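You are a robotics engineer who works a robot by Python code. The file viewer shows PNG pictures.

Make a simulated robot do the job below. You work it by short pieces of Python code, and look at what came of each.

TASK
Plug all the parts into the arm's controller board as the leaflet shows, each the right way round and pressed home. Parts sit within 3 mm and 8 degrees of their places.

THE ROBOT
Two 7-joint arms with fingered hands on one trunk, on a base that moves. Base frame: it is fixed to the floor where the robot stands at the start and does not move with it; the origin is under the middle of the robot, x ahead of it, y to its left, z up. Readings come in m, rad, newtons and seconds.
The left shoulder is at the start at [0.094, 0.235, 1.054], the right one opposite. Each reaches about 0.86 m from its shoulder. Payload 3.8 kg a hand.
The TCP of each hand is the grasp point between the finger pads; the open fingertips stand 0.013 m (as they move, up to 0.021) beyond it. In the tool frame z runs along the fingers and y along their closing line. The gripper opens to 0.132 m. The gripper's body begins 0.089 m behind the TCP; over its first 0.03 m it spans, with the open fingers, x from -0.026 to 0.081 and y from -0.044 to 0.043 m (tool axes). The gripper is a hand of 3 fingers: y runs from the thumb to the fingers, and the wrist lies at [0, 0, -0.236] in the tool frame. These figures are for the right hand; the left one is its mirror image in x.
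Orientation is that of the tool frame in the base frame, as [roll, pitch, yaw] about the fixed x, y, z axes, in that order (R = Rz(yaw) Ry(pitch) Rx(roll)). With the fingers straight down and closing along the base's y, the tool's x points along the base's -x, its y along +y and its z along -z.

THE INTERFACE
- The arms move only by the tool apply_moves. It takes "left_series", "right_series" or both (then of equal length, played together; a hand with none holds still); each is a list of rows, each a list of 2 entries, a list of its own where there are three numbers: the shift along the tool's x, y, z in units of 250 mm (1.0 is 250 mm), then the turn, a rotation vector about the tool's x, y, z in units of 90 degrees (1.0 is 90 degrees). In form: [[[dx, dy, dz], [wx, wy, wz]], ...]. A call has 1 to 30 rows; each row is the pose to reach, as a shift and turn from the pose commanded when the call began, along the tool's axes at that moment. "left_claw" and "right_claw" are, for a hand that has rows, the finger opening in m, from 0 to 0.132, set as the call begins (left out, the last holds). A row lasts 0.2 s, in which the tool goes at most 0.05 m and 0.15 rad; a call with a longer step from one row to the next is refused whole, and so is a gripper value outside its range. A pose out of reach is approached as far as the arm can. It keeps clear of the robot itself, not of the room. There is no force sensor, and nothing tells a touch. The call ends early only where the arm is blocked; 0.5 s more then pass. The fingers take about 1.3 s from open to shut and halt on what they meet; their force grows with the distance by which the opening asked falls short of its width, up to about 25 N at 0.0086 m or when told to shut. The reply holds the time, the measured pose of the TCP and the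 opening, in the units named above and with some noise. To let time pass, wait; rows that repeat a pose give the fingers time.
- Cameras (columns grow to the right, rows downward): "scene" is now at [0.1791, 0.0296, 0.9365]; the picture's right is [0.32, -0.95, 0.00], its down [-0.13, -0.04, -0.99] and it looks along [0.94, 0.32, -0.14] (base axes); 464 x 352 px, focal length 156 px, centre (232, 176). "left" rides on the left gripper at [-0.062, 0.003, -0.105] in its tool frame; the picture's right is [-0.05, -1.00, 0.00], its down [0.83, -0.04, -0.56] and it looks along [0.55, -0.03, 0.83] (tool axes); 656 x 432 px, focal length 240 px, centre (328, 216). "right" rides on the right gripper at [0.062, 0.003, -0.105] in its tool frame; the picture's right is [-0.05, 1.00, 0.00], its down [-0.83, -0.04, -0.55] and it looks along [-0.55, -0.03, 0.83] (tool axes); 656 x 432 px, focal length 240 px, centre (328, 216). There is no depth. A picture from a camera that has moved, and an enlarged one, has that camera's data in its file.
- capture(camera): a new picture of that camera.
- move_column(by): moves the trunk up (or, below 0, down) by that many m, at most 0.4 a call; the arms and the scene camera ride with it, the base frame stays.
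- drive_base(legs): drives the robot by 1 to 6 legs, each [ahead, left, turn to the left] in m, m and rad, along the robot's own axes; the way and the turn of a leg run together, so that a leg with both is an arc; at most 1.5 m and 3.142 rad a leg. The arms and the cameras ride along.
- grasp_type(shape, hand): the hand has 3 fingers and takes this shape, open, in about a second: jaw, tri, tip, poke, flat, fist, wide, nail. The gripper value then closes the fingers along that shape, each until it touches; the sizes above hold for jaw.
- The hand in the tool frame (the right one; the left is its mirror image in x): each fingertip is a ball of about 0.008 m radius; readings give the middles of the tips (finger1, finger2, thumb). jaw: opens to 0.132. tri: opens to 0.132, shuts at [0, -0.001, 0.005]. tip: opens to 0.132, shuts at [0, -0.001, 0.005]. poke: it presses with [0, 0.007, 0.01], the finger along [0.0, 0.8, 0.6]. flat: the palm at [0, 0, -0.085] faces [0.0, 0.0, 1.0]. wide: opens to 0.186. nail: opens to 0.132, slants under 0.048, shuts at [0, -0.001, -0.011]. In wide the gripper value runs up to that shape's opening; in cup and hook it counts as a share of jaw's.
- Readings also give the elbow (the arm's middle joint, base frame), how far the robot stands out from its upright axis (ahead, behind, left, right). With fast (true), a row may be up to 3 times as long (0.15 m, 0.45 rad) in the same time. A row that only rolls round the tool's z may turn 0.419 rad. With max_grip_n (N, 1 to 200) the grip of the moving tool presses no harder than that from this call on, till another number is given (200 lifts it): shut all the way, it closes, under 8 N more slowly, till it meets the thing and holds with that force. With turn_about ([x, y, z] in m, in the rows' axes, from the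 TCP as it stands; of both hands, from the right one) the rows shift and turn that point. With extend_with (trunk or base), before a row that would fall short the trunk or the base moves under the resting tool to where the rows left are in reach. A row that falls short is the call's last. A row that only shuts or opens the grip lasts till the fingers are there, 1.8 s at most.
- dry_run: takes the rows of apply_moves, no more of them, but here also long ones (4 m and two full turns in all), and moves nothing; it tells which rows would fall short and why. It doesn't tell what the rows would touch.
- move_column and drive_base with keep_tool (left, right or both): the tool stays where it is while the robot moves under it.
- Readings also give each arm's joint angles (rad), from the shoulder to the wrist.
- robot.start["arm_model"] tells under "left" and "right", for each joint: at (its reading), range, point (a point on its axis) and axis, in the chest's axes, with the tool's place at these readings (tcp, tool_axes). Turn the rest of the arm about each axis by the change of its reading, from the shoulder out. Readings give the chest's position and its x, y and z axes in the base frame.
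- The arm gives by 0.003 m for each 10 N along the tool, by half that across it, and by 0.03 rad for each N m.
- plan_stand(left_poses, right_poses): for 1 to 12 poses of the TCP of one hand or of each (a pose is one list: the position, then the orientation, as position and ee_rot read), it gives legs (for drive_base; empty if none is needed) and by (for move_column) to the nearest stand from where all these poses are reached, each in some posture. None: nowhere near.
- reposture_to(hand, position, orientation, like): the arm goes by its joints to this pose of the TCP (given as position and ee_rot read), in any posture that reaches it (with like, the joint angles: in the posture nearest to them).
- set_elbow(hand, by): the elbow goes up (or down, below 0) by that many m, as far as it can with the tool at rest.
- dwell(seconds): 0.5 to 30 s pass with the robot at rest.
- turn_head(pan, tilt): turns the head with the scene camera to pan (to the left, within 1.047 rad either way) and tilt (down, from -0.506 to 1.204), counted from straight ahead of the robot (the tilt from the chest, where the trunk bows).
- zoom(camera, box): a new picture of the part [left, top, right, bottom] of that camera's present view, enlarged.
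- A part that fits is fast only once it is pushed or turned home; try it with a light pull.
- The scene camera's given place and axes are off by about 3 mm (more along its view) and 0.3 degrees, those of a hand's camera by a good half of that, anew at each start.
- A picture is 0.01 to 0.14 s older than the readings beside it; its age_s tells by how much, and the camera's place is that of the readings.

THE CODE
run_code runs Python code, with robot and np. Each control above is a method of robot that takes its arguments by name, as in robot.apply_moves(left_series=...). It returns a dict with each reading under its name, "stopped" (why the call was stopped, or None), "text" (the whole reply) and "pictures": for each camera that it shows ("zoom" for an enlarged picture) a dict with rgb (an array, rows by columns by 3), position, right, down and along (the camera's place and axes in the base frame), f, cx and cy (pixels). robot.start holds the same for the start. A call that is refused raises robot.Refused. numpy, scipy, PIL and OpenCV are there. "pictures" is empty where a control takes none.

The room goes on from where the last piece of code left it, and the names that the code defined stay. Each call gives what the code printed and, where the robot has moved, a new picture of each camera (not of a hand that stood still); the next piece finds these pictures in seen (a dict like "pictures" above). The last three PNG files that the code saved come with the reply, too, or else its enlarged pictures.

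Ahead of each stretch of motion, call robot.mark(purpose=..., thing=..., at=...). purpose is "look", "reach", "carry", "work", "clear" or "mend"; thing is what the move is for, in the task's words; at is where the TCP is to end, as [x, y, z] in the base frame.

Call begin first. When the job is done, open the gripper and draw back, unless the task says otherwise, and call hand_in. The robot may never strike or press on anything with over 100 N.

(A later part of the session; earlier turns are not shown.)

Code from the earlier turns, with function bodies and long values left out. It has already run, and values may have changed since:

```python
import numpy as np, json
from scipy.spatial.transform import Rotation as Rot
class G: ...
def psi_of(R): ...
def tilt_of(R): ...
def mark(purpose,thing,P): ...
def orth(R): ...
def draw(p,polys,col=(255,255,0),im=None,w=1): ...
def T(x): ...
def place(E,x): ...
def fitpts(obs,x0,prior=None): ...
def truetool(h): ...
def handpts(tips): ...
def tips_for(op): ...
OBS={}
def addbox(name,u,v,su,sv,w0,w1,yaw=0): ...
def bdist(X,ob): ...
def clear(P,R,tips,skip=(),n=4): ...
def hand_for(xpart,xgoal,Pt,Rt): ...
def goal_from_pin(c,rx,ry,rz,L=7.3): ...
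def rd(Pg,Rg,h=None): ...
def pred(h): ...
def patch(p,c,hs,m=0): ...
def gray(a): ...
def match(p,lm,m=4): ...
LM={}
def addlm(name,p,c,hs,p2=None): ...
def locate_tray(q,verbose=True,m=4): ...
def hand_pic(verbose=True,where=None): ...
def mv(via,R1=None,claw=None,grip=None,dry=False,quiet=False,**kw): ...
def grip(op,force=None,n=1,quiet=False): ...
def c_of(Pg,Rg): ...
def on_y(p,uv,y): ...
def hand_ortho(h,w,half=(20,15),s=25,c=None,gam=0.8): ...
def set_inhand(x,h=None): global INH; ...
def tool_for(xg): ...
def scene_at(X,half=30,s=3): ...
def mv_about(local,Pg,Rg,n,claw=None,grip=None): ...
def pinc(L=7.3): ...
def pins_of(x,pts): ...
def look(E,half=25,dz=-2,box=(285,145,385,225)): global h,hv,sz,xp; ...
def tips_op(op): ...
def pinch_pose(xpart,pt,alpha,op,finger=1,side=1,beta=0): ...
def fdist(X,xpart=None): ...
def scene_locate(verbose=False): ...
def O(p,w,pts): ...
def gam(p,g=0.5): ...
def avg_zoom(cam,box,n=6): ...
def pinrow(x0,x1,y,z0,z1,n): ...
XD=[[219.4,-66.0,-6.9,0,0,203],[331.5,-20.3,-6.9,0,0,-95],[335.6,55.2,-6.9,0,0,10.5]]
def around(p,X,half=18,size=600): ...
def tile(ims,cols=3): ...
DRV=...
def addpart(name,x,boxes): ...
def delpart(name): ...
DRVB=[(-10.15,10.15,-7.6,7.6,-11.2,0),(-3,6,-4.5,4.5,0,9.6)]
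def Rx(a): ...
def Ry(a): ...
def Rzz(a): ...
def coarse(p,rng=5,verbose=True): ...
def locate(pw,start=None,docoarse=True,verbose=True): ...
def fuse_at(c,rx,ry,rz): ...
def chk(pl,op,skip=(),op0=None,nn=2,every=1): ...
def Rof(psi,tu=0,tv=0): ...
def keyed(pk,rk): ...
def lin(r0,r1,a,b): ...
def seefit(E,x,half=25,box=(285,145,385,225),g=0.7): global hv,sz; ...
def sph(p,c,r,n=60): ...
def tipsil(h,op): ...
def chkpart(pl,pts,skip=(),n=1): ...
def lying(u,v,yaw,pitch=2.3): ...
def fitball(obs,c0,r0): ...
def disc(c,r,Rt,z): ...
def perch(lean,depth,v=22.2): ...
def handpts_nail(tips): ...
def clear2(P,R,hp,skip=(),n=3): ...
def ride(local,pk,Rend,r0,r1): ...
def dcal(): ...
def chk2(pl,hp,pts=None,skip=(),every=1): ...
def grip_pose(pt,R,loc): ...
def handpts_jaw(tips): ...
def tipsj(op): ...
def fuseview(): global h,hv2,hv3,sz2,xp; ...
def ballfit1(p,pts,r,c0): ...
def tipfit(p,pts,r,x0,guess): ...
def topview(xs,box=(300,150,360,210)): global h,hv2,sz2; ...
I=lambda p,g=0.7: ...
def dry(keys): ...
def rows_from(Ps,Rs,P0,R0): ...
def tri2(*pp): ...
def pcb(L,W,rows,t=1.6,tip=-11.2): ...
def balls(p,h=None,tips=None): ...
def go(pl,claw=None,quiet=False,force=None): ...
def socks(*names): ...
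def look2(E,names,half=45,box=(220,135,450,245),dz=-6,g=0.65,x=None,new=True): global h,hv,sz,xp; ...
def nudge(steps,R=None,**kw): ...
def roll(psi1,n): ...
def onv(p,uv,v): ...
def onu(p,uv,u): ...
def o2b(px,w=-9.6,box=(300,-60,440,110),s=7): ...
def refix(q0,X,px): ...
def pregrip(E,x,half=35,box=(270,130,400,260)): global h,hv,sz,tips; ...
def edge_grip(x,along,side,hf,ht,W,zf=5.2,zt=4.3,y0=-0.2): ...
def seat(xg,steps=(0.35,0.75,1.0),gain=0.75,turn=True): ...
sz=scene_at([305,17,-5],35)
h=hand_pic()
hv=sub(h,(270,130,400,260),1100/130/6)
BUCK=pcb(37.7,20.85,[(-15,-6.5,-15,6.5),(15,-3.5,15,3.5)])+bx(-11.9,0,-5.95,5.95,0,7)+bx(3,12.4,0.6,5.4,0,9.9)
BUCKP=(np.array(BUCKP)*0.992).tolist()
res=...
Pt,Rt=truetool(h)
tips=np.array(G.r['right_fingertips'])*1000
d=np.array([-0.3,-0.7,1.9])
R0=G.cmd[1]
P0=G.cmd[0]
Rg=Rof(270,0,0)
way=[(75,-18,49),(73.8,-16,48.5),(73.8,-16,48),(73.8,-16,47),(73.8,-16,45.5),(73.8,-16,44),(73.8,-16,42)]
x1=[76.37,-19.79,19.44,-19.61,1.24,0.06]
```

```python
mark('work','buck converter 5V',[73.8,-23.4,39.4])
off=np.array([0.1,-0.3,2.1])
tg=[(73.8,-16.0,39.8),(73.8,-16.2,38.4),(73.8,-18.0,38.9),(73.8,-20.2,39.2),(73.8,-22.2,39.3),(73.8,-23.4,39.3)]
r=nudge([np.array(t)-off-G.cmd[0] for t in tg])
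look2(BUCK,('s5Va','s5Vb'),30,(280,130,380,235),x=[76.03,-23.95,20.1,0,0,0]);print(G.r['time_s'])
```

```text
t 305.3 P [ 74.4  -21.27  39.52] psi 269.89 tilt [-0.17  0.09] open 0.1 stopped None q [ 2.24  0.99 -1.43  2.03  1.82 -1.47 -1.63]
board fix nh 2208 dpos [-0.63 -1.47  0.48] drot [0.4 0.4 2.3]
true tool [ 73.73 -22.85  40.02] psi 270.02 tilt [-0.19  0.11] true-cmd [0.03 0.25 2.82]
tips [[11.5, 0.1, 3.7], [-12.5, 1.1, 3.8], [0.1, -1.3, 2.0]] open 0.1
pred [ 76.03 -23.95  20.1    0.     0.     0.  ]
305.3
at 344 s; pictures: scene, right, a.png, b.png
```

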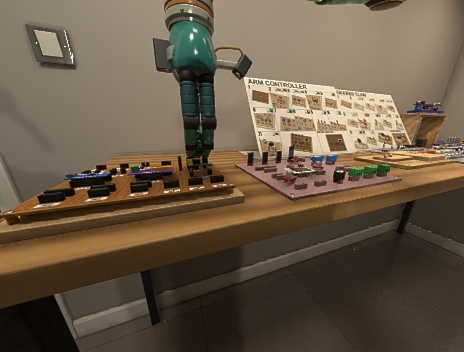

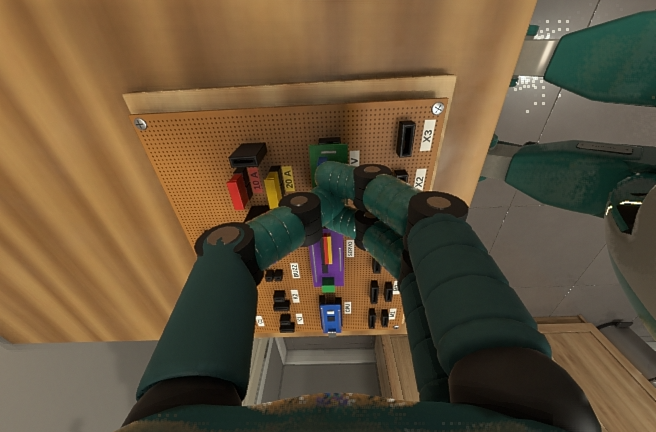

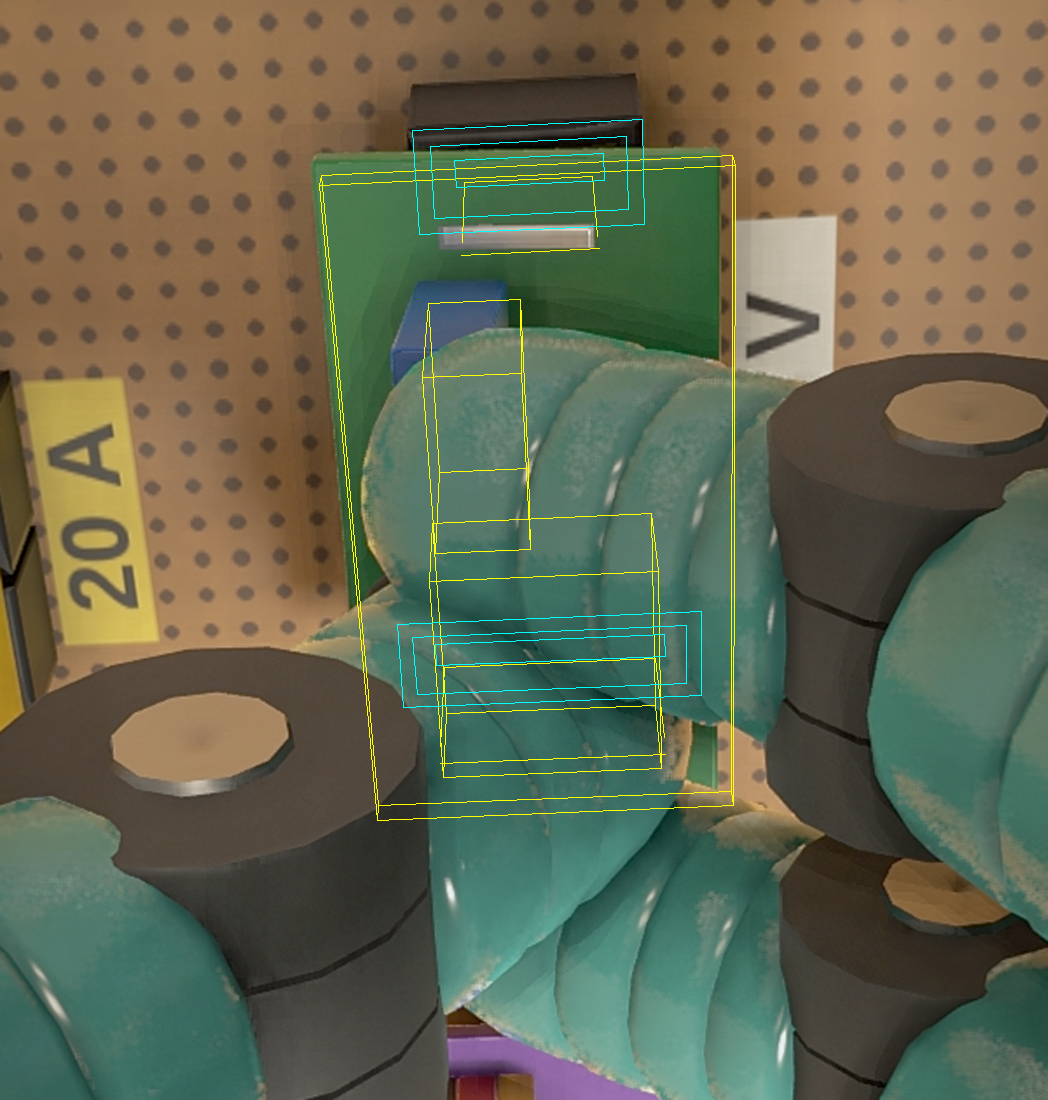

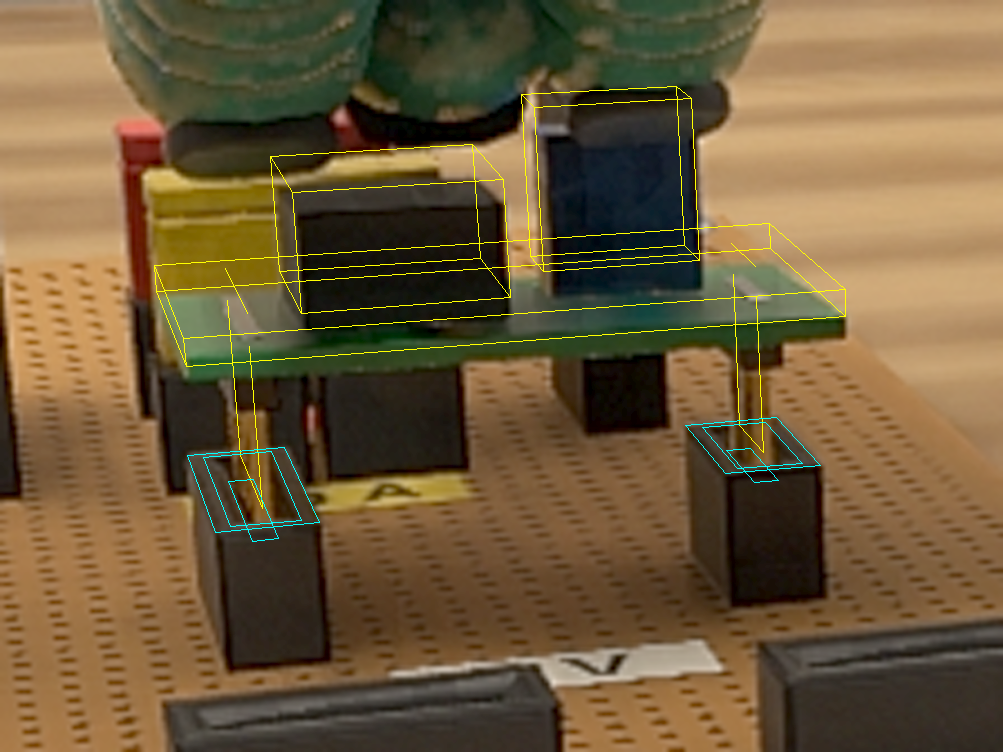

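```python
print(BUCKP if len(str(BUCKP))<600 else str(BUCKP)[:600]); print(np.array(BUCK[0]).round(2), np.array(BUCK).reshape(-1,3).min(0),np.array(BUCK).reshape(-1,3).max(0))
```

```text
[[18.848, 10.416, 0.0], [18.848, -10.416, 0.0], [-18.848, -10.416, 0.0], [-18.848, 10.416, 0.0], [-11.904, 5.952, 6.944], [-11.904, -5.952, 6.944], [0.0, -5.952, 6.944], [0.0, 5.952, 6.944]]
[[-18.85 -10.42  -1.6 ]
 [ 18.85 -10.42  -1.6 ]] [-18.85  -10.425 -11.2  ] [18.85  10.425  9.9  ]
at 344 s; pictures: none, as the robot has not moved
```

```python
x2,res=fitpts([(hv,[BUCKP[0],BUCKP[1]],[(315,160),(718,150)]),(sz,[BUCKP[2],BUCKP[1],BUCKP[3],BUCKP[0]],[(188,362),(845,318),(158,293),(778,263)])],[76,-24,18.5,0,0,0])
print(x2.round(2),np.round(res,2))
draw(hv,socks('s5Va','s5Vb'),col=(0,255,255),im=draw(gam(hv,0.65),place(BUCK,x2))).save('a.png')
draw(sz,socks('s5Va','s5Vb'),col=(0,255,255),im=draw(gam(sz,0.65),place(BUCK,x2))).save('b.png')
```

```text
[ 76.29 -23.15  18.1   -1.7    0.87  -0.66] [-0.17  0.15  0.15  0.08 -0.04 -0.14  0.1   0.17  0.28  0.12 -0.14 -0.07]
at 344 s; pictures: a.png, b.png
```

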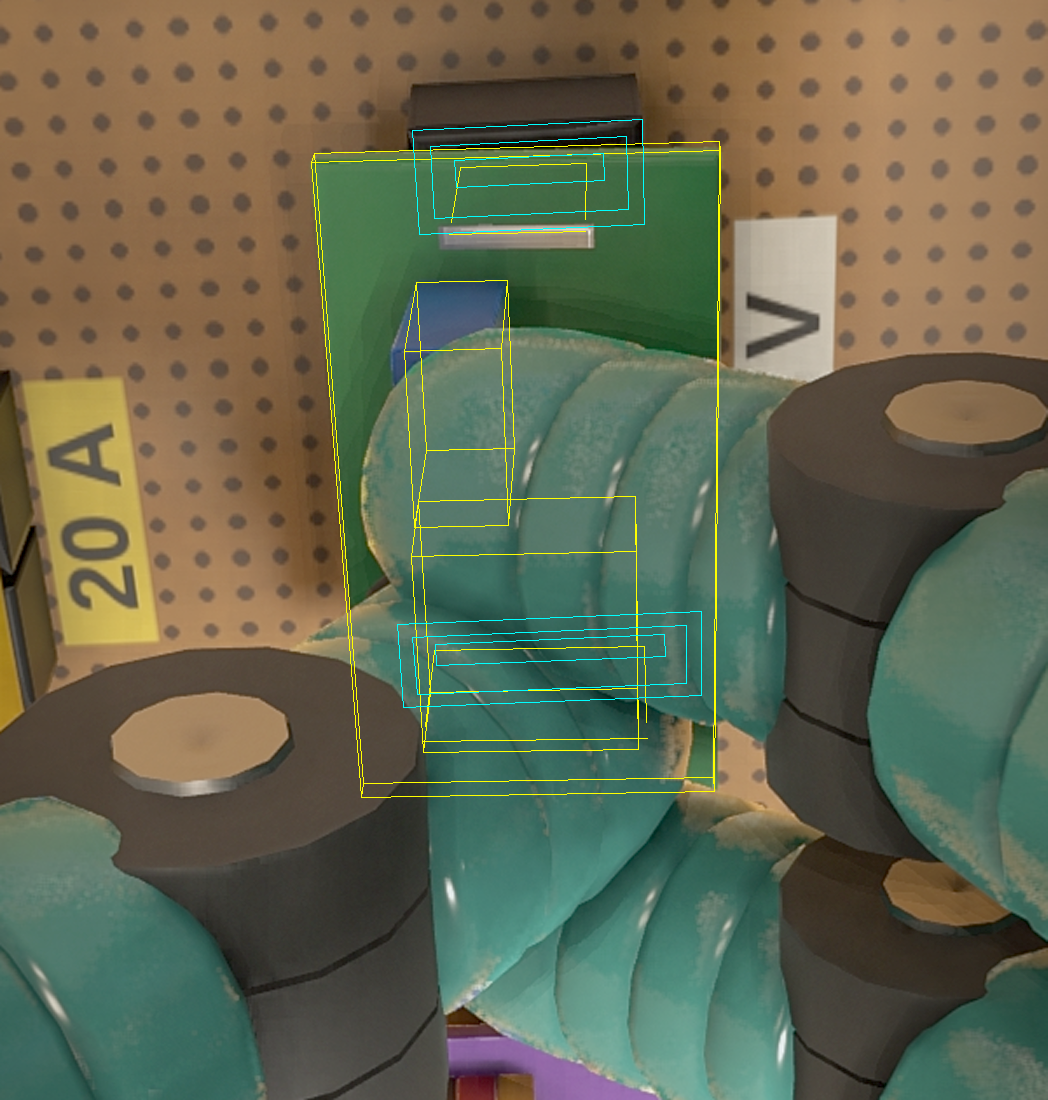

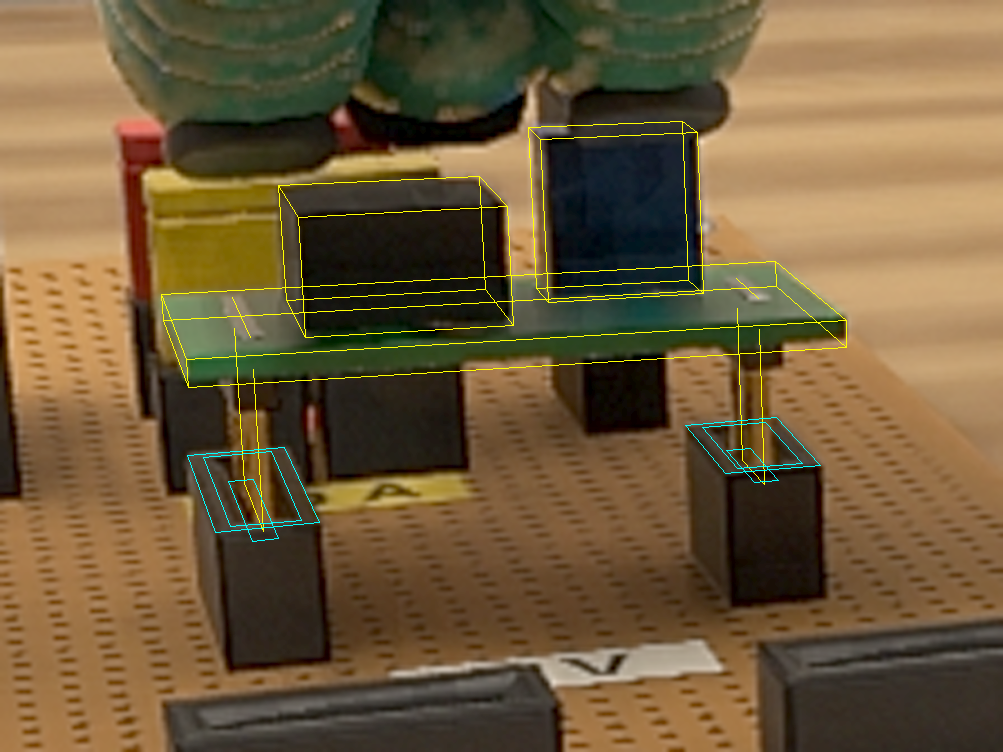

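```python
mark('work','buck converter 5V',[74,-23.6,33])
P0,R0=G.cmd
piv=P0+np.array([11.7,0,-12.0])
def about(piv,rv,d):
    Q=Rot.from_rotvec(np.radians(rv)).as_matrix();return piv+Q@(P0-piv)+np.array(d,float),Q@R0
L_=[about(piv,[0,-2,0],[0,-0.1,-0.3]),about(piv,[0,-4,0],[0,-0.3,-1.2]),about(piv,[0,-4,0],[0,-0.5,-3.2]),about(piv,[0,-4,0],[0,-0.6,-5.4]),about(piv,[0,-4,0],[0,-0.6,-7.5])]
r=go((np.array([a for a,b in L_]),[b for a,b in L_],P0,R0))
print(G.cmd[0])
def quick(E,names,x,box,half=30,g=0.65):
    "two enlarged views with few zooms"
    global sz
    sz=scene_at(np.array(x[:3])+[0,0,-3],half);draw(sz,socks(*names),col=(0,255,255),im=draw(gam(sz,g),place(E,x))).save('b.png')
look2(BUCK,('s5Va','s5Vb'),30,(280,130,380,235),x=[76.03,-23.95,15,0,0,0])
```

```text
t 345.2 P [ 70.97 -23.7   34.62] psi 269.84 tilt [3.61 0.14] open 0.1 stopped None q [ 2.25  0.94 -1.45  2.    1.81 -1.51 -1.6 ]
[ 72.8914 -23.7     28.8546]
board fix nh 2231 dpos [ 0.51 -1.1   0.78] drot [1.3 0.3 1.7]
true tool [ 71.43 -24.75  35.41] psi 269.94 tilt [3.59 0.22] true-cmd [-1.46 -1.05  6.56]
tips [[11.5, 1.7, 4.9], [-12.5, 0.5, 3.2], [0.0, -2.4, 1.8]] open 0.1
pred [ 76.03 -23.95  15.     0.     0.     0.  ]
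at 345 s; pictures: scene, right, a.png, b.png
```

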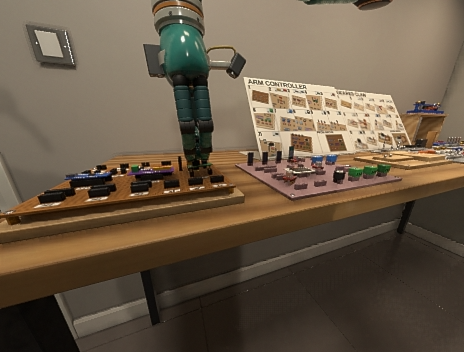

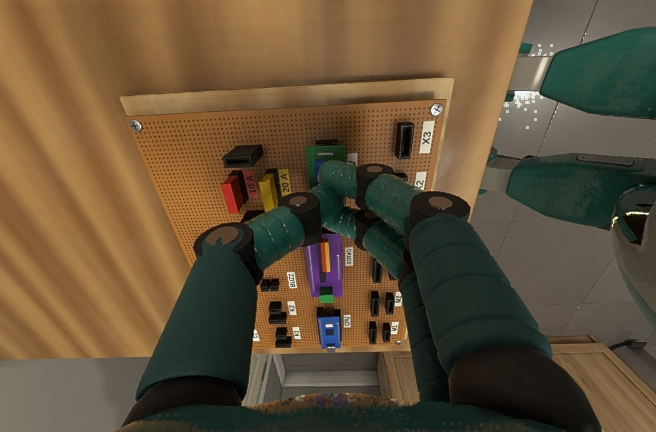

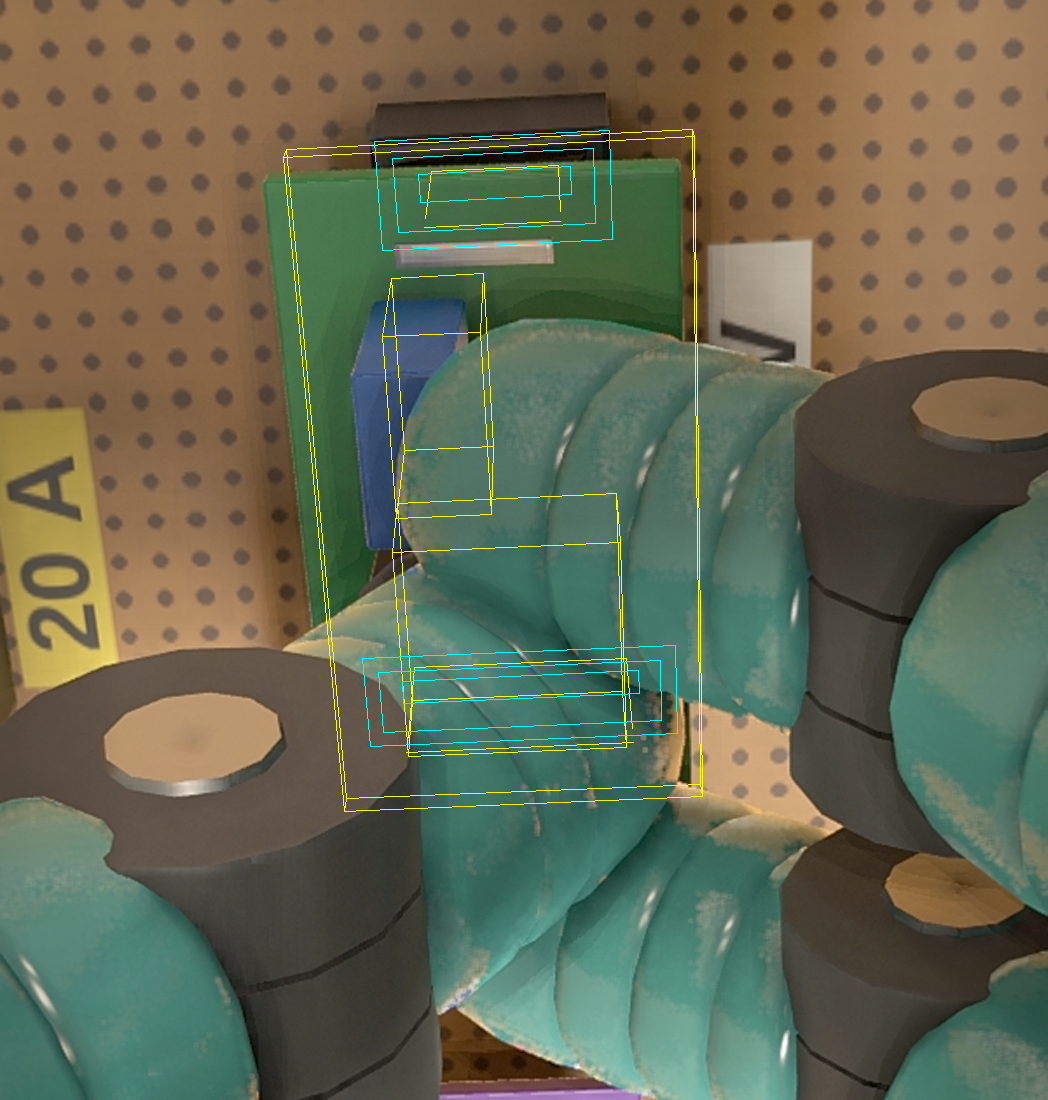

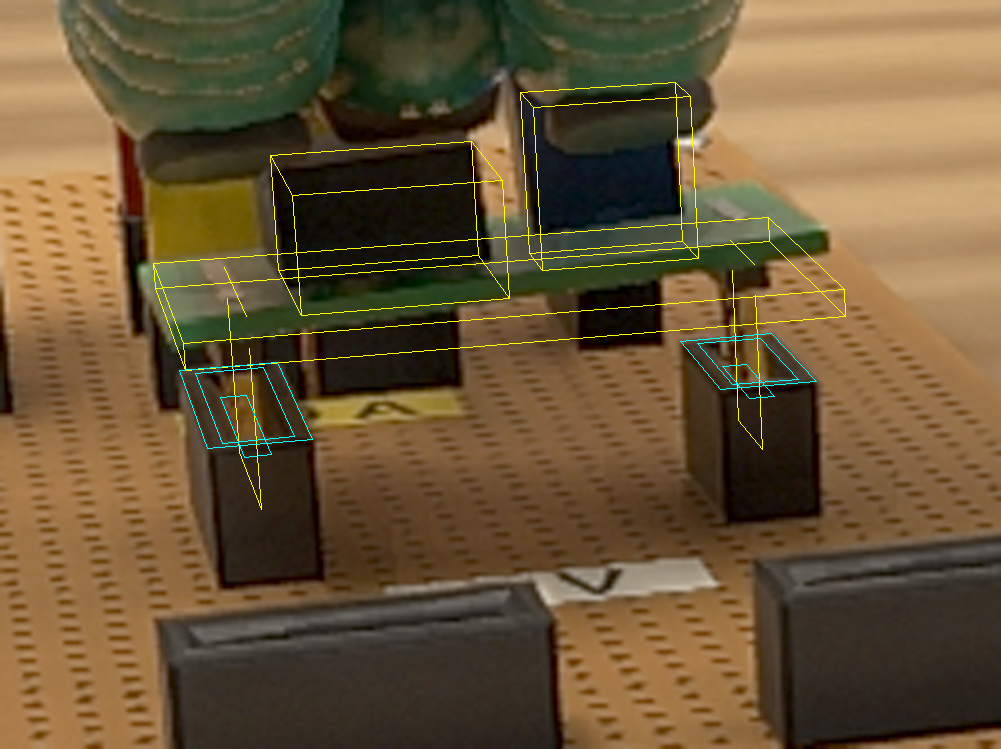

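```python
x2,res=fitpts([(hv,[BUCKP[0],BUCKP[1]],[(265,174),(678,164)]),(sz,[BUCKP[2],BUCKP[1],BUCKP[3],BUCKP[0]],[(172,320),(829,228),(140,265),(757,183)])],[76,-24,16.5,0,0,0])
print(x2.round(2),np.round(res,2))
draw(hv,balls(hv),col=(255,0,0),im=draw(gam(hv,0.65),place(BUCK,x2))).save('a.png')
draw(sz,balls(sz),col=(255,0,0),im=draw(gam(sz,0.65),place(BUCK,x2))).save('b.png')
tips=np.array(G.r['right_fingertips'])*1000;Pt,Rt=truetool(h);t,R=T(x2);print(((tips@Rt.T+Pt-t)@R).round(2))
E=np.array(BUCK).reshape(-1,3);print(np.unique(E[E[:,2]>5].round(2),axis=0));print(np.unique(E[E[:,2]<-5].round(2),axis=0))
```

```text
[ 75.54 -23.06  16.64  -4.05  -3.41   0.24] [-0.09  0.28  0.06  0.11  0.03 -0.05  0.06  0.08  0.32 -0.   -0.03  0.06]
[[  8.51  -4.41  13.84]
 [-15.48  -3.2   15.56]
 [ -2.97  -0.48  17.2 ]]
[[-11.9   -5.95   7.  ]
 [-11.9    5.95   7.  ]
 [  0.    -5.95   7.  ]
 [  0.     5.95   7.  ]
 [  3.     0.6    9.9 ]
 [  3.     5.4    9.9 ]
 [ 12.4    0.6    9.9 ]
 [ 12.4    5.4    9.9 ]]
[[-15.   -6.5 -11.2]
 [-15.    6.5 -11.2]
 [ 15.   -3.5 -11.2]
 [ 15.    3.5 -11.2]]
at 345 s; pictures: a.png, b.png
```

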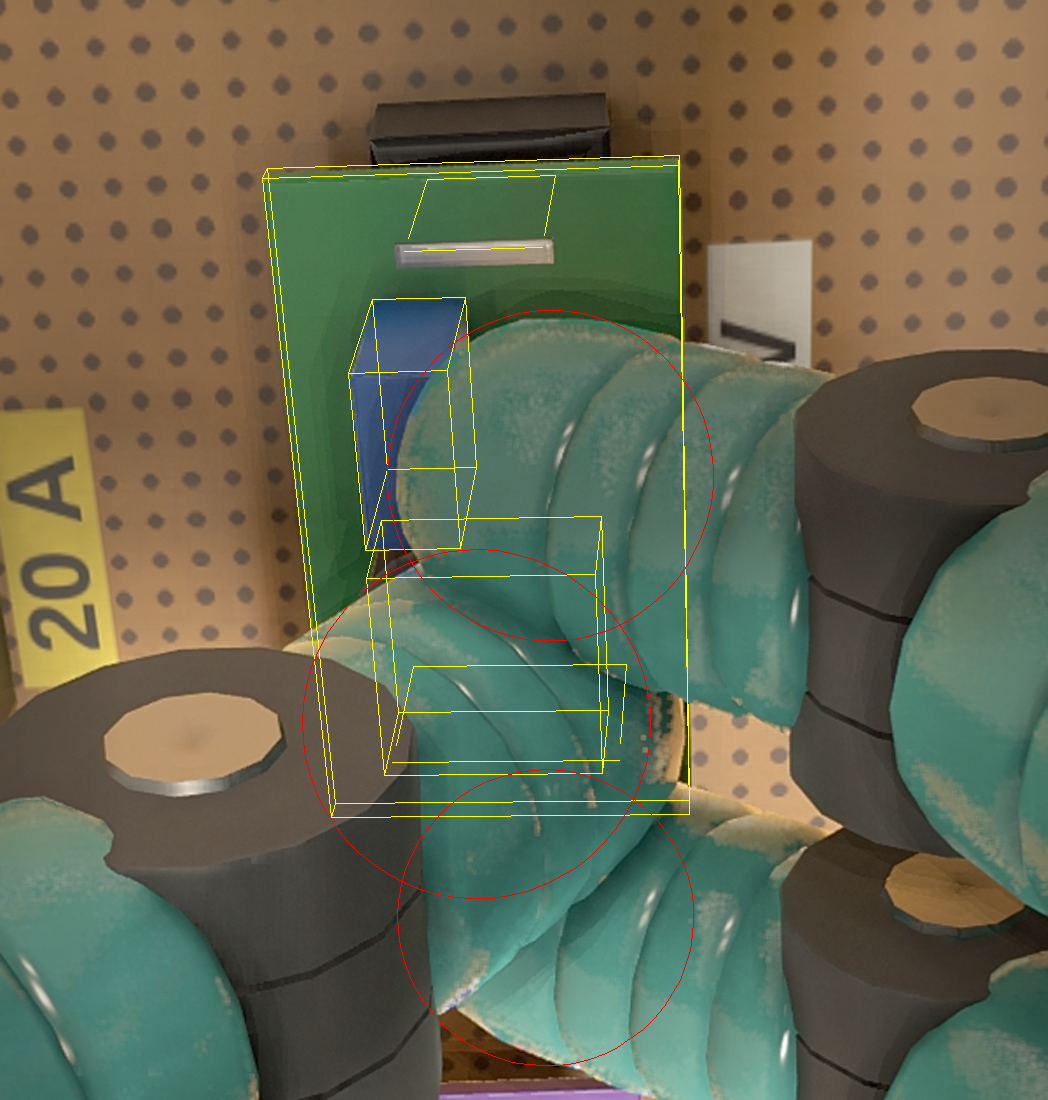

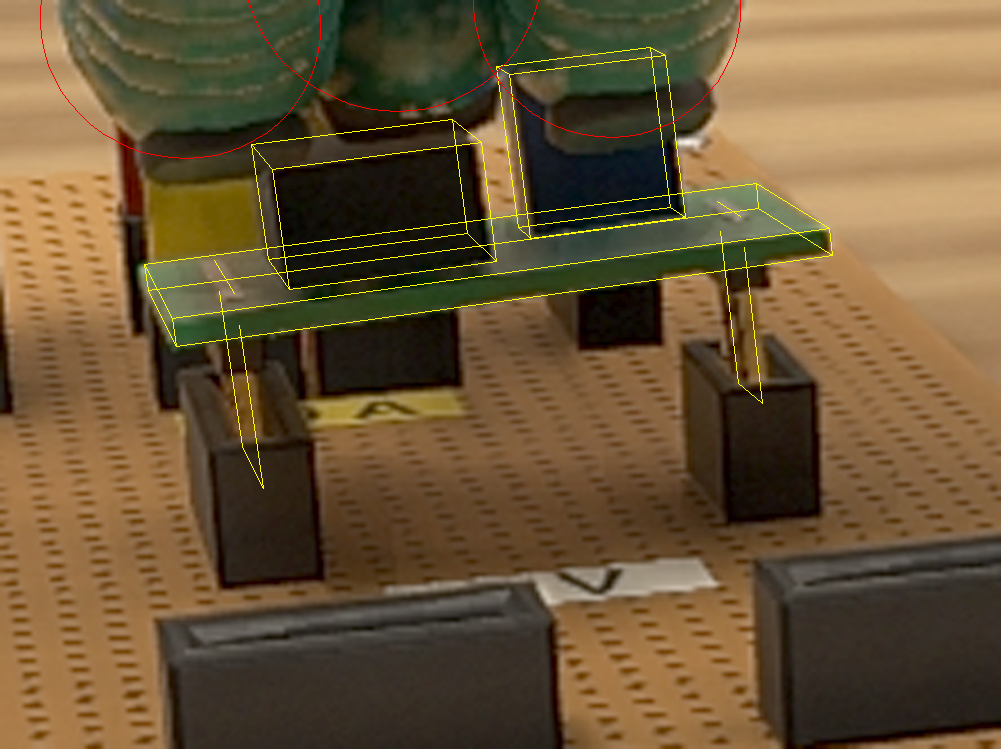

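```python
P0,R0=G.cmd
Rg=Rot.from_rotvec(np.radians([0,-7.2,0])).as_matrix()@Rof(270,0,0)
nail=np.array([11.7,0.3,12.9]);t,R=T(x2)
Pc=t+R@np.array([13,2.4,10.3])-Rg@nail;Ph=np.array([76+13,-24+2.4,22.7])-Rg@nail
print(Pc,Ph,P0,tilt_of(Rg))
off=np.array([0.0,-0.2,2.1]);Rm=Rot.from_rotvec(np.radians([0,-5.5,0])).as_matrix()@Rof(270,0,0)
mark('work','buck converter 5V',Ph)
c=Pc-off
Ps=[P0+[0,0.3,5.0],[P0[0]+1,P0[1]+1.0,c[2]+0.9],c+[0,0,1.1],c+[0,0,-0.5],c+[0.4,-0.4,-3],c+[0.8,-0.8,-5.5],c+[1.0,-1.0,-7.5]]
r=go((np.array(Ps),[R0,Rm,Rg,Rg,Rg,Rg,Rg],P0,R0))
print(G.cmd[0])
look2(BUCK,('s5Va','s5Vb'),30,(280,130,380,235),x=[76.03,-23.95,15,0,0,0])
```

```text
[ 74.6791 -19.5841  38.8281] [ 75.7755 -21.3     34.0319] [ 72.8914 -23.7     28.8546] [7.1811 0.    ]
t 347.1 P [ 75.09 -18.21  36.92] psi 269.76 tilt [7.03 0.34] open 0.1 stopped None q [ 2.26  0.9  -1.47  1.97  1.81 -1.57 -1.6 ]
[ 75.6791 -20.3841  29.2281]
board fix nh 2238 dpos [ 0.21 -1.02 -1.3 ] drot [ 1.8 -0.6  3.3]
true tool [ 75.36 -19.18  35.6 ] psi 269.95 tilt [7.07 0.47] true-cmd [-0.32  1.2   6.37]
tips [[11.8, 0.4, 3.8], [-11.0, 2.8, 3.9], [0.0, -2.4, 1.8]] open 0.1
pred [ 76.03 -23.95  15.     0.     0.     0.  ]
at 347 s; pictures: scene, right, a.png, b.png
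```

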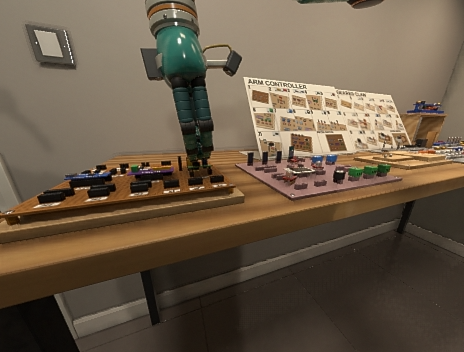

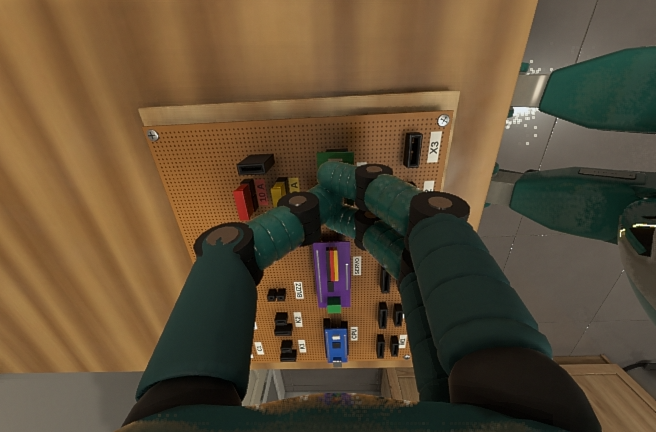

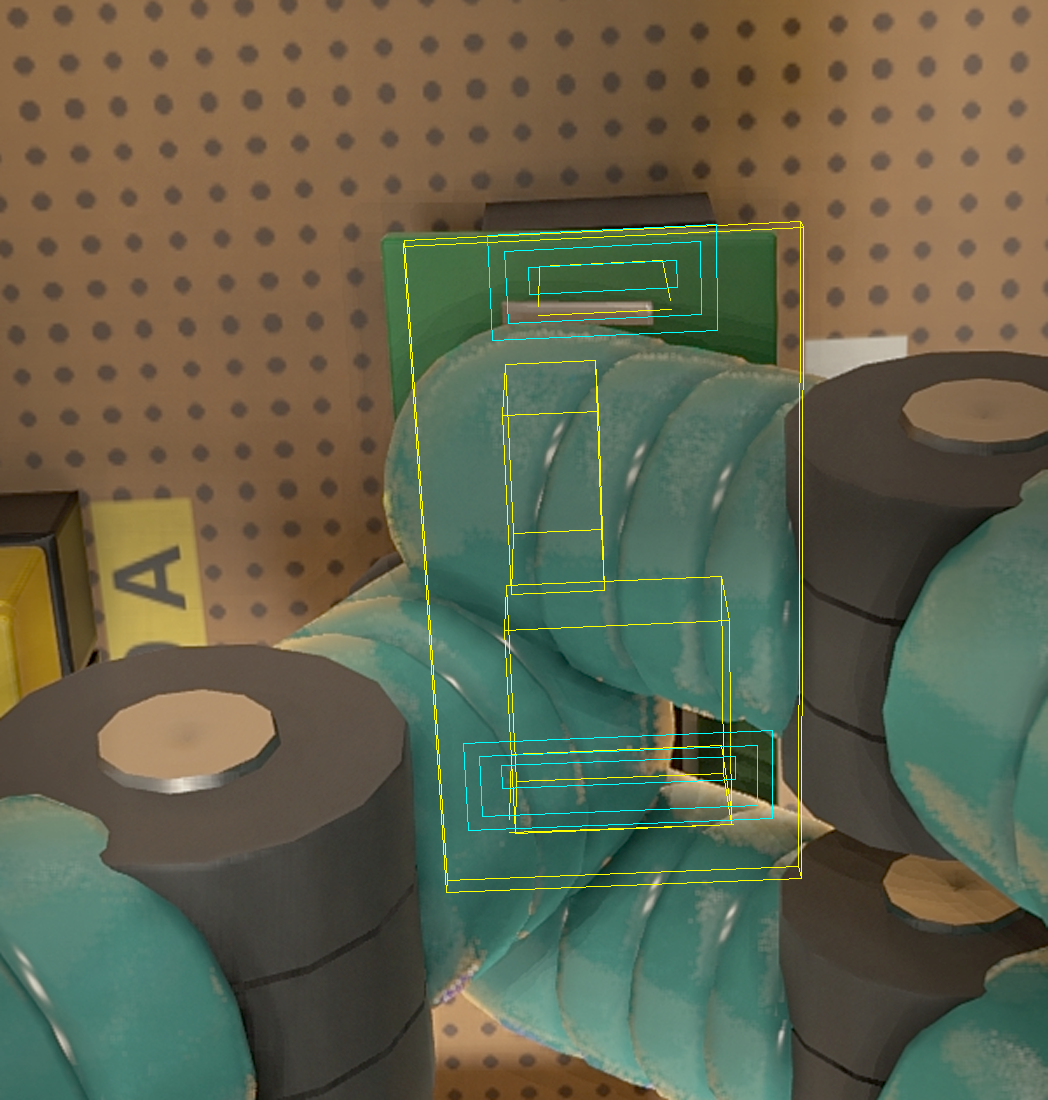

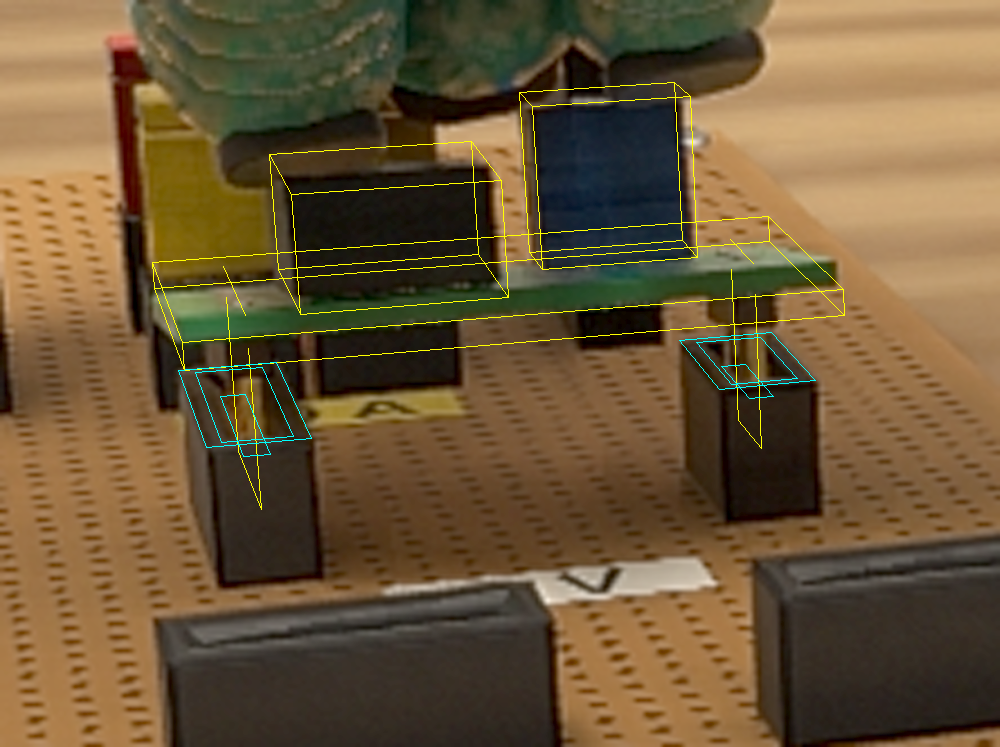

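```python
x2,res=fitpts([(hv,[BUCKP[0],BUCKP[1]],[(385,236),(776,234)]),(sz,[BUCKP[2],BUCKP[1],BUCKP[3],BUCKP[0]],[(182,317),(836,262),(155,288),(765,243)])],[76,-24,15.5,0,0,0])
print(x2.round(2),np.round(res,2))
tips=np.array(G.r['right_fingertips'])*1000;Pt,Rt=truetool(h);t,R=T(x2);print(((tips@Rt.T+Pt-t)@R).round(2))
draw(sz,balls(sz),col=(255,0,0),im=draw(gam(sz,0.65),place(BUCK,x2))).save('b.png')
```

```text
[ 76.1  -22.58  14.66  -8.72  -0.04  -0.08] [-0.14  0.16  0.09 -0.01 -0.13 -0.09  0.14  0.08  0.02  0.1   0.13 -0.04]
[[ 11.45   0.17  18.85]
 [-11.16  -1.75  15.6 ]
 [ -0.51   2.84  19.83]]
at 347 s; pictures: b.png
```

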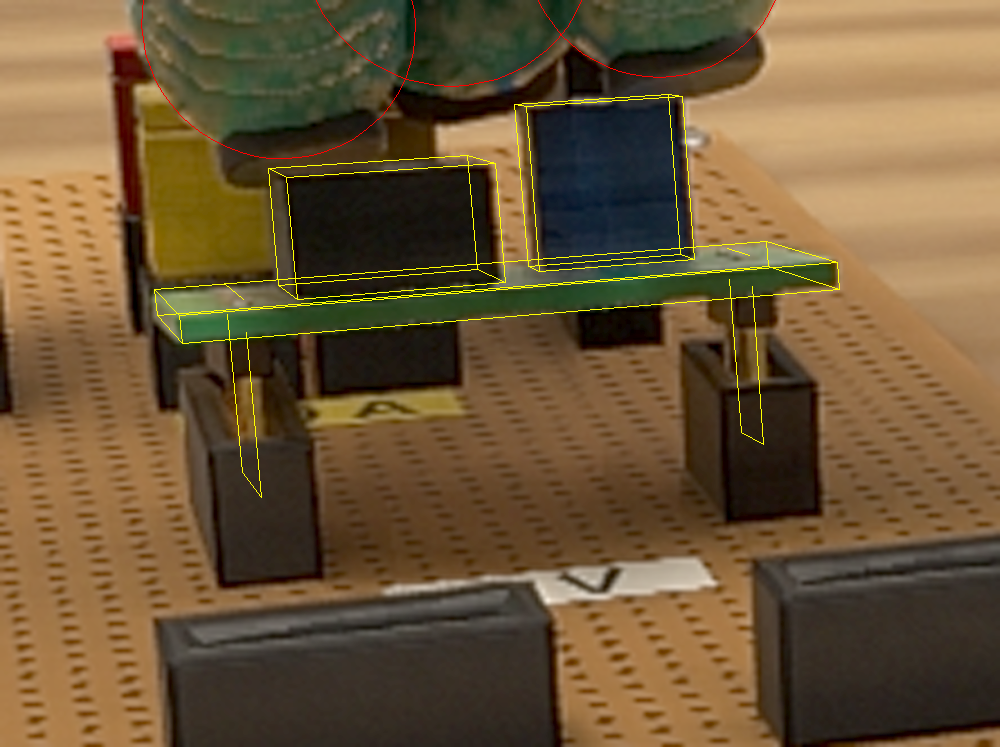

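```python
mark('work','buck converter 5V',[75.5,-22.2,33])
r=nudge([(0,-1.8,0),(0,-3.4,-0.6),(0,-3.6,-2.8),(0,-3.4,-5.0),(0,-3.2,-6.6)])
look2(BUCK,('s5Va','s5Vb'),30,(280,130,380,235),x=[76.03,-23.95,12.4,0,0,0])
```

```text
t 348.6 P [ 75.21 -21.24  32.82] psi 269.72 tilt [6.92 0.45] open 0.1 stopped None q [ 2.26  0.9  -1.47  1.98  1.8  -1.56 -1.59]
board fix nh 2222 dpos [-0.49 -0.84  0.03] drot [ 2.4 -2.   4. ]
true tool [ 74.93 -22.    32.76] psi 269.95 tilt [7.03 0.61] true-cmd [-0.75  1.58 10.13]
tips [[11.5, 0.0, 2.4], [-11.9, 0.1, 3.7], [-0.1, -1.5, 1.1]] open 0.1
pred [ 76.03 -23.95  12.4    0.     0.     0.  ]
at 349 s; pictures: scene, a.png, b.png
```

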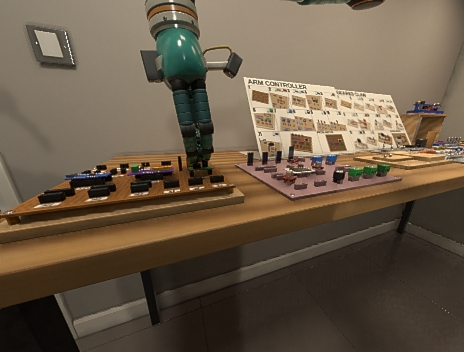

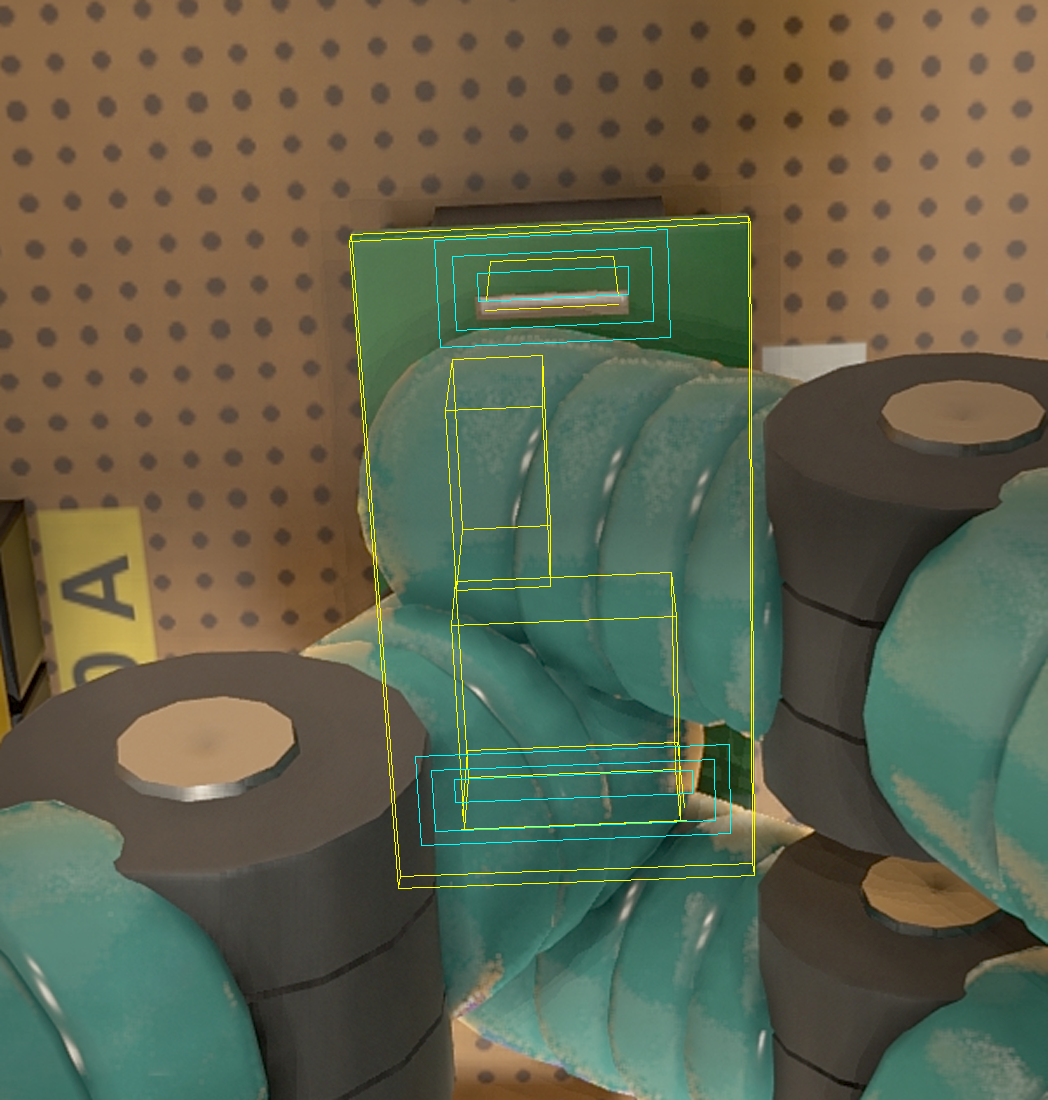

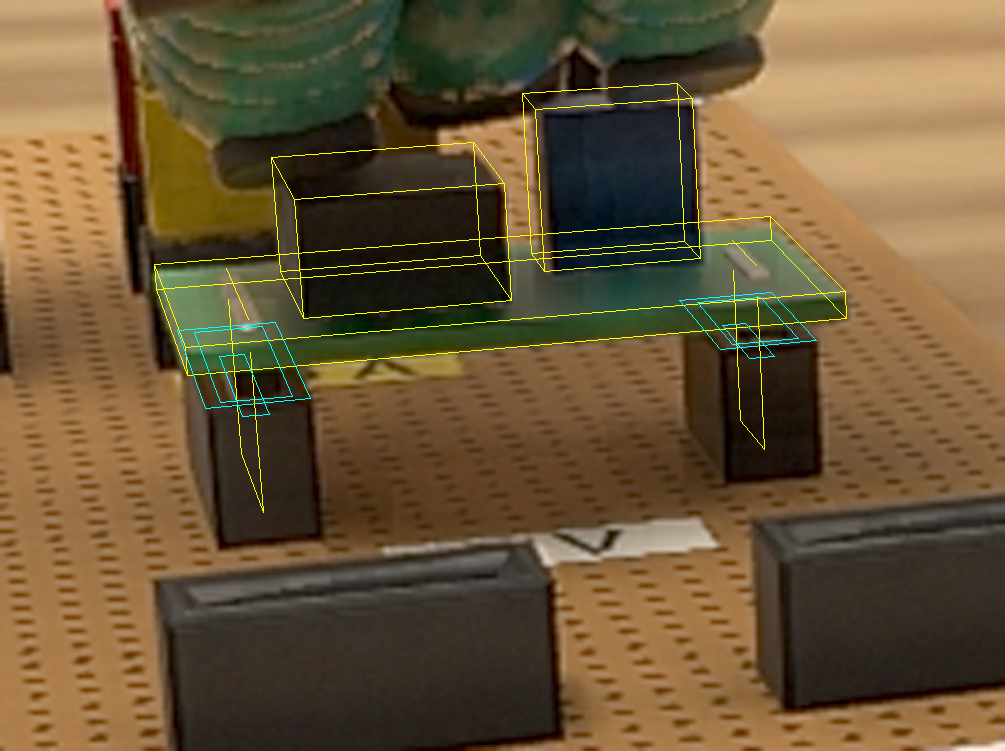

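```python
print(list(OBS.keys()));print(list(LM.keys()));print(XD);print(DRVB)
E=np.array(DRV).reshape(-1,3);print(np.unique(E.round(2),axis=0).tolist())
```

```text
['sdispL', 'sdispR', 'sF10', 'sF20', 's5Va', 's5Vb', 'sRAD', 'sSVa', 'sSVb', 'sCPa', 'sCPb', 'sBZ', 'sC0', 'sC1', 'sC2', 'sK0a', 'sK0b', 'sK1a', 'sK1b', 'sM0a', 'sM0b', 'sM1a', 'sM1b', 'sM2a', 'sM2b', 'sX0', 'sX1', 'sX2', 'board', 'tray', 'yelholder', 'buzz', 'term0', 'term1', 'term2', 'yellow', 'drv0.0', 'drv0.1', 'drv1.0', 'drv1.1', 'drv2.0', 'drv2.1', 'redholder', 'cap0', 'cap1', 'cap2', 'h1', 'h2', 'hD0a', 'hD0b', 'hD1a', 'hD1b', 'hD2a', 'hD2b', 'rel0', 'rel1', 'red', 'hNa', 'hNb', 'pur.0', 'pur.1', 'pur.2', 'hSL', 'hSR', 'radio', 'nanoH.0', 'nanoH.1', 'nanoH.2', 'disp.0', 'disp.1', 'disp.2', 'hBa', 'hBb']
['buzz', 'scrFL', 'dispL', 'dispR', 'dispO', 'cap0', 'cap1', 'cap2', 'h1', 'h2', 'h3', 'h4', 'term0', 'term1', 'term2', 'rel0', 'rel1', 'scrBL', 'scrFR', 'h5', 'h6', 'hNa', 'hNb', 'hSL', 'drv2']
[[219.4, -66.0, -6.9, 0, 0, 203], [331.5, -20.3, -6.9, 0, 0, -95], [335.6, 55.2, -6.9, 0, 0, 10.5]]
[(-10.15, 10.15, -7.6, 7.6, -11.2, 0), (-3, 6, -4.5, 4.5, 0, 9.6)]
[[-10.15, -7.6, -1.6], [-10.15, -7.6, 0.0], [-10.15, 7.6, -1.6], [-10.15, 7.6, 0.0], [-8.8, -1.5, 0.0], [-8.8, -1.5, 2.0], [-8.8, 1.5, 0.0], [-8.8, 1.5, 2.0], [-8.7, 6.35, -11.2], [-8.7, 6.35, -4.0], [-6.21, 6.35, -11.2], [-6.21, 6.35, -4.0], [-5.8, -6.35, -11.2], [-5.8, -6.35, -4.0], [-5.8, -1.5, 0.0], [-5.8, -1.5, 2.0], [-5.8, 1.5, 0.0], [-5.8, 1.5, 2.0], [-3.73, 6.35, -11.2], [-3.73, 6.35, -4.0], [-3.0, -4.5, 0.0], [-3.0, -4.5, 9.6], [-3.0, 4.5, 0.0], [-3.0, 4.5, 9.6], [-2.9, -6.35, -11.2], [-2.9, -6.35, -4.0], [-1.24, 6.35, -11.2], [-1.24, 6.35, -4.0], [0.0, -6.35, -11.2], [0.0, -6.35, -4.0], [1.24, 6.35, -11.2], [1.24, 6.35, -4.0], [2.9, -6.35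, -11.2], [2.9, -6.35, -4.0], [3.73, 6.35, -11.2], [3.73, 6.35, -4.0], [5.8, -6.35, -11.2], [5.8, -6.35, -4.0], [6.0, -4.5, 0.0], [6.0, -4.5, 9.6], [6.0, 4.5, 0.0], [6.0, 4.5, 9.6], [6.21, 6.35, -11.2], [6.21, 6.35, -4.0], [8.7, 6.35, -11.2], [8.7, 6.35, -4.0], [10.15, -7.6, -1.6], [10.15, -7.6, 0.0], [10.15, 7.6, -1.6], [10.15, 7.6, 0.0]]
at 349 s; pictures: none, as the robot has not moved
```

```python
addpart('buck',[76,-24,12.4,0,0,0],[(-18.85,18.85,-10.4,10.4,-1.6,0),(-11.9,0,-6,6,0,7),(3,12.4,0.6,5.4,0,9.9)])
Pg,Rg=edge_grip(XD[0],0,-1,-0.9,-0.2,15.2);print(Pg,psi_of(Rg),tilt_of(Rg))
for op in (24,12.2):
    print(op,clear2(Pg,Rg,handpts_jaw(tipsj(op)),skip=('drv0.0',),n=5))
dry([(G.cmd[0]+[0,0,35],270,0,0),((150,-45,70),190,0,0),(Pg+[0,0,28],psi_of(Rg),*tilt_of(Rg)),(Pg,psi_of(Rg),*tilt_of(Rg))])
print(G.r["right joints allow a turn about the tool's z of"])
s=scene_at(np.array(XD[0][:3]),30);draw(gam(s,0.7),place(DRV,XD[0])).save('a.png')
```

```text
[219.3348 -65.8465  -2.6987] 113.0 [-0.1564  0.3685]
24 [(-5.7, 'hD0b', 'f2'), (-3.4, 'redholder', 'thn'), (-0.0, 'hD0a', 'f2d'), (0.8, 'tray', 'thn'), (7.2, 'drv0.1', 'th')]
12.2 [(-5.0, 'hD0b', 'f2'), (0.6, 'tray', 'thn'), (1.3, 'drv0.1', 'th'), (1.3, 'redholder', 'thn'), (2.8, 'hD0a', 'f2d')]
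every row is in reach
right fingertips at the last pose, as now bent (base frame): [[0.57, 0.232, 0.84], [0.575, 0.208, 0.839], [0.571, 0.22, 0.842]]
[4.887, -1.396]
at 349 s; pictures: scene, a.png
```

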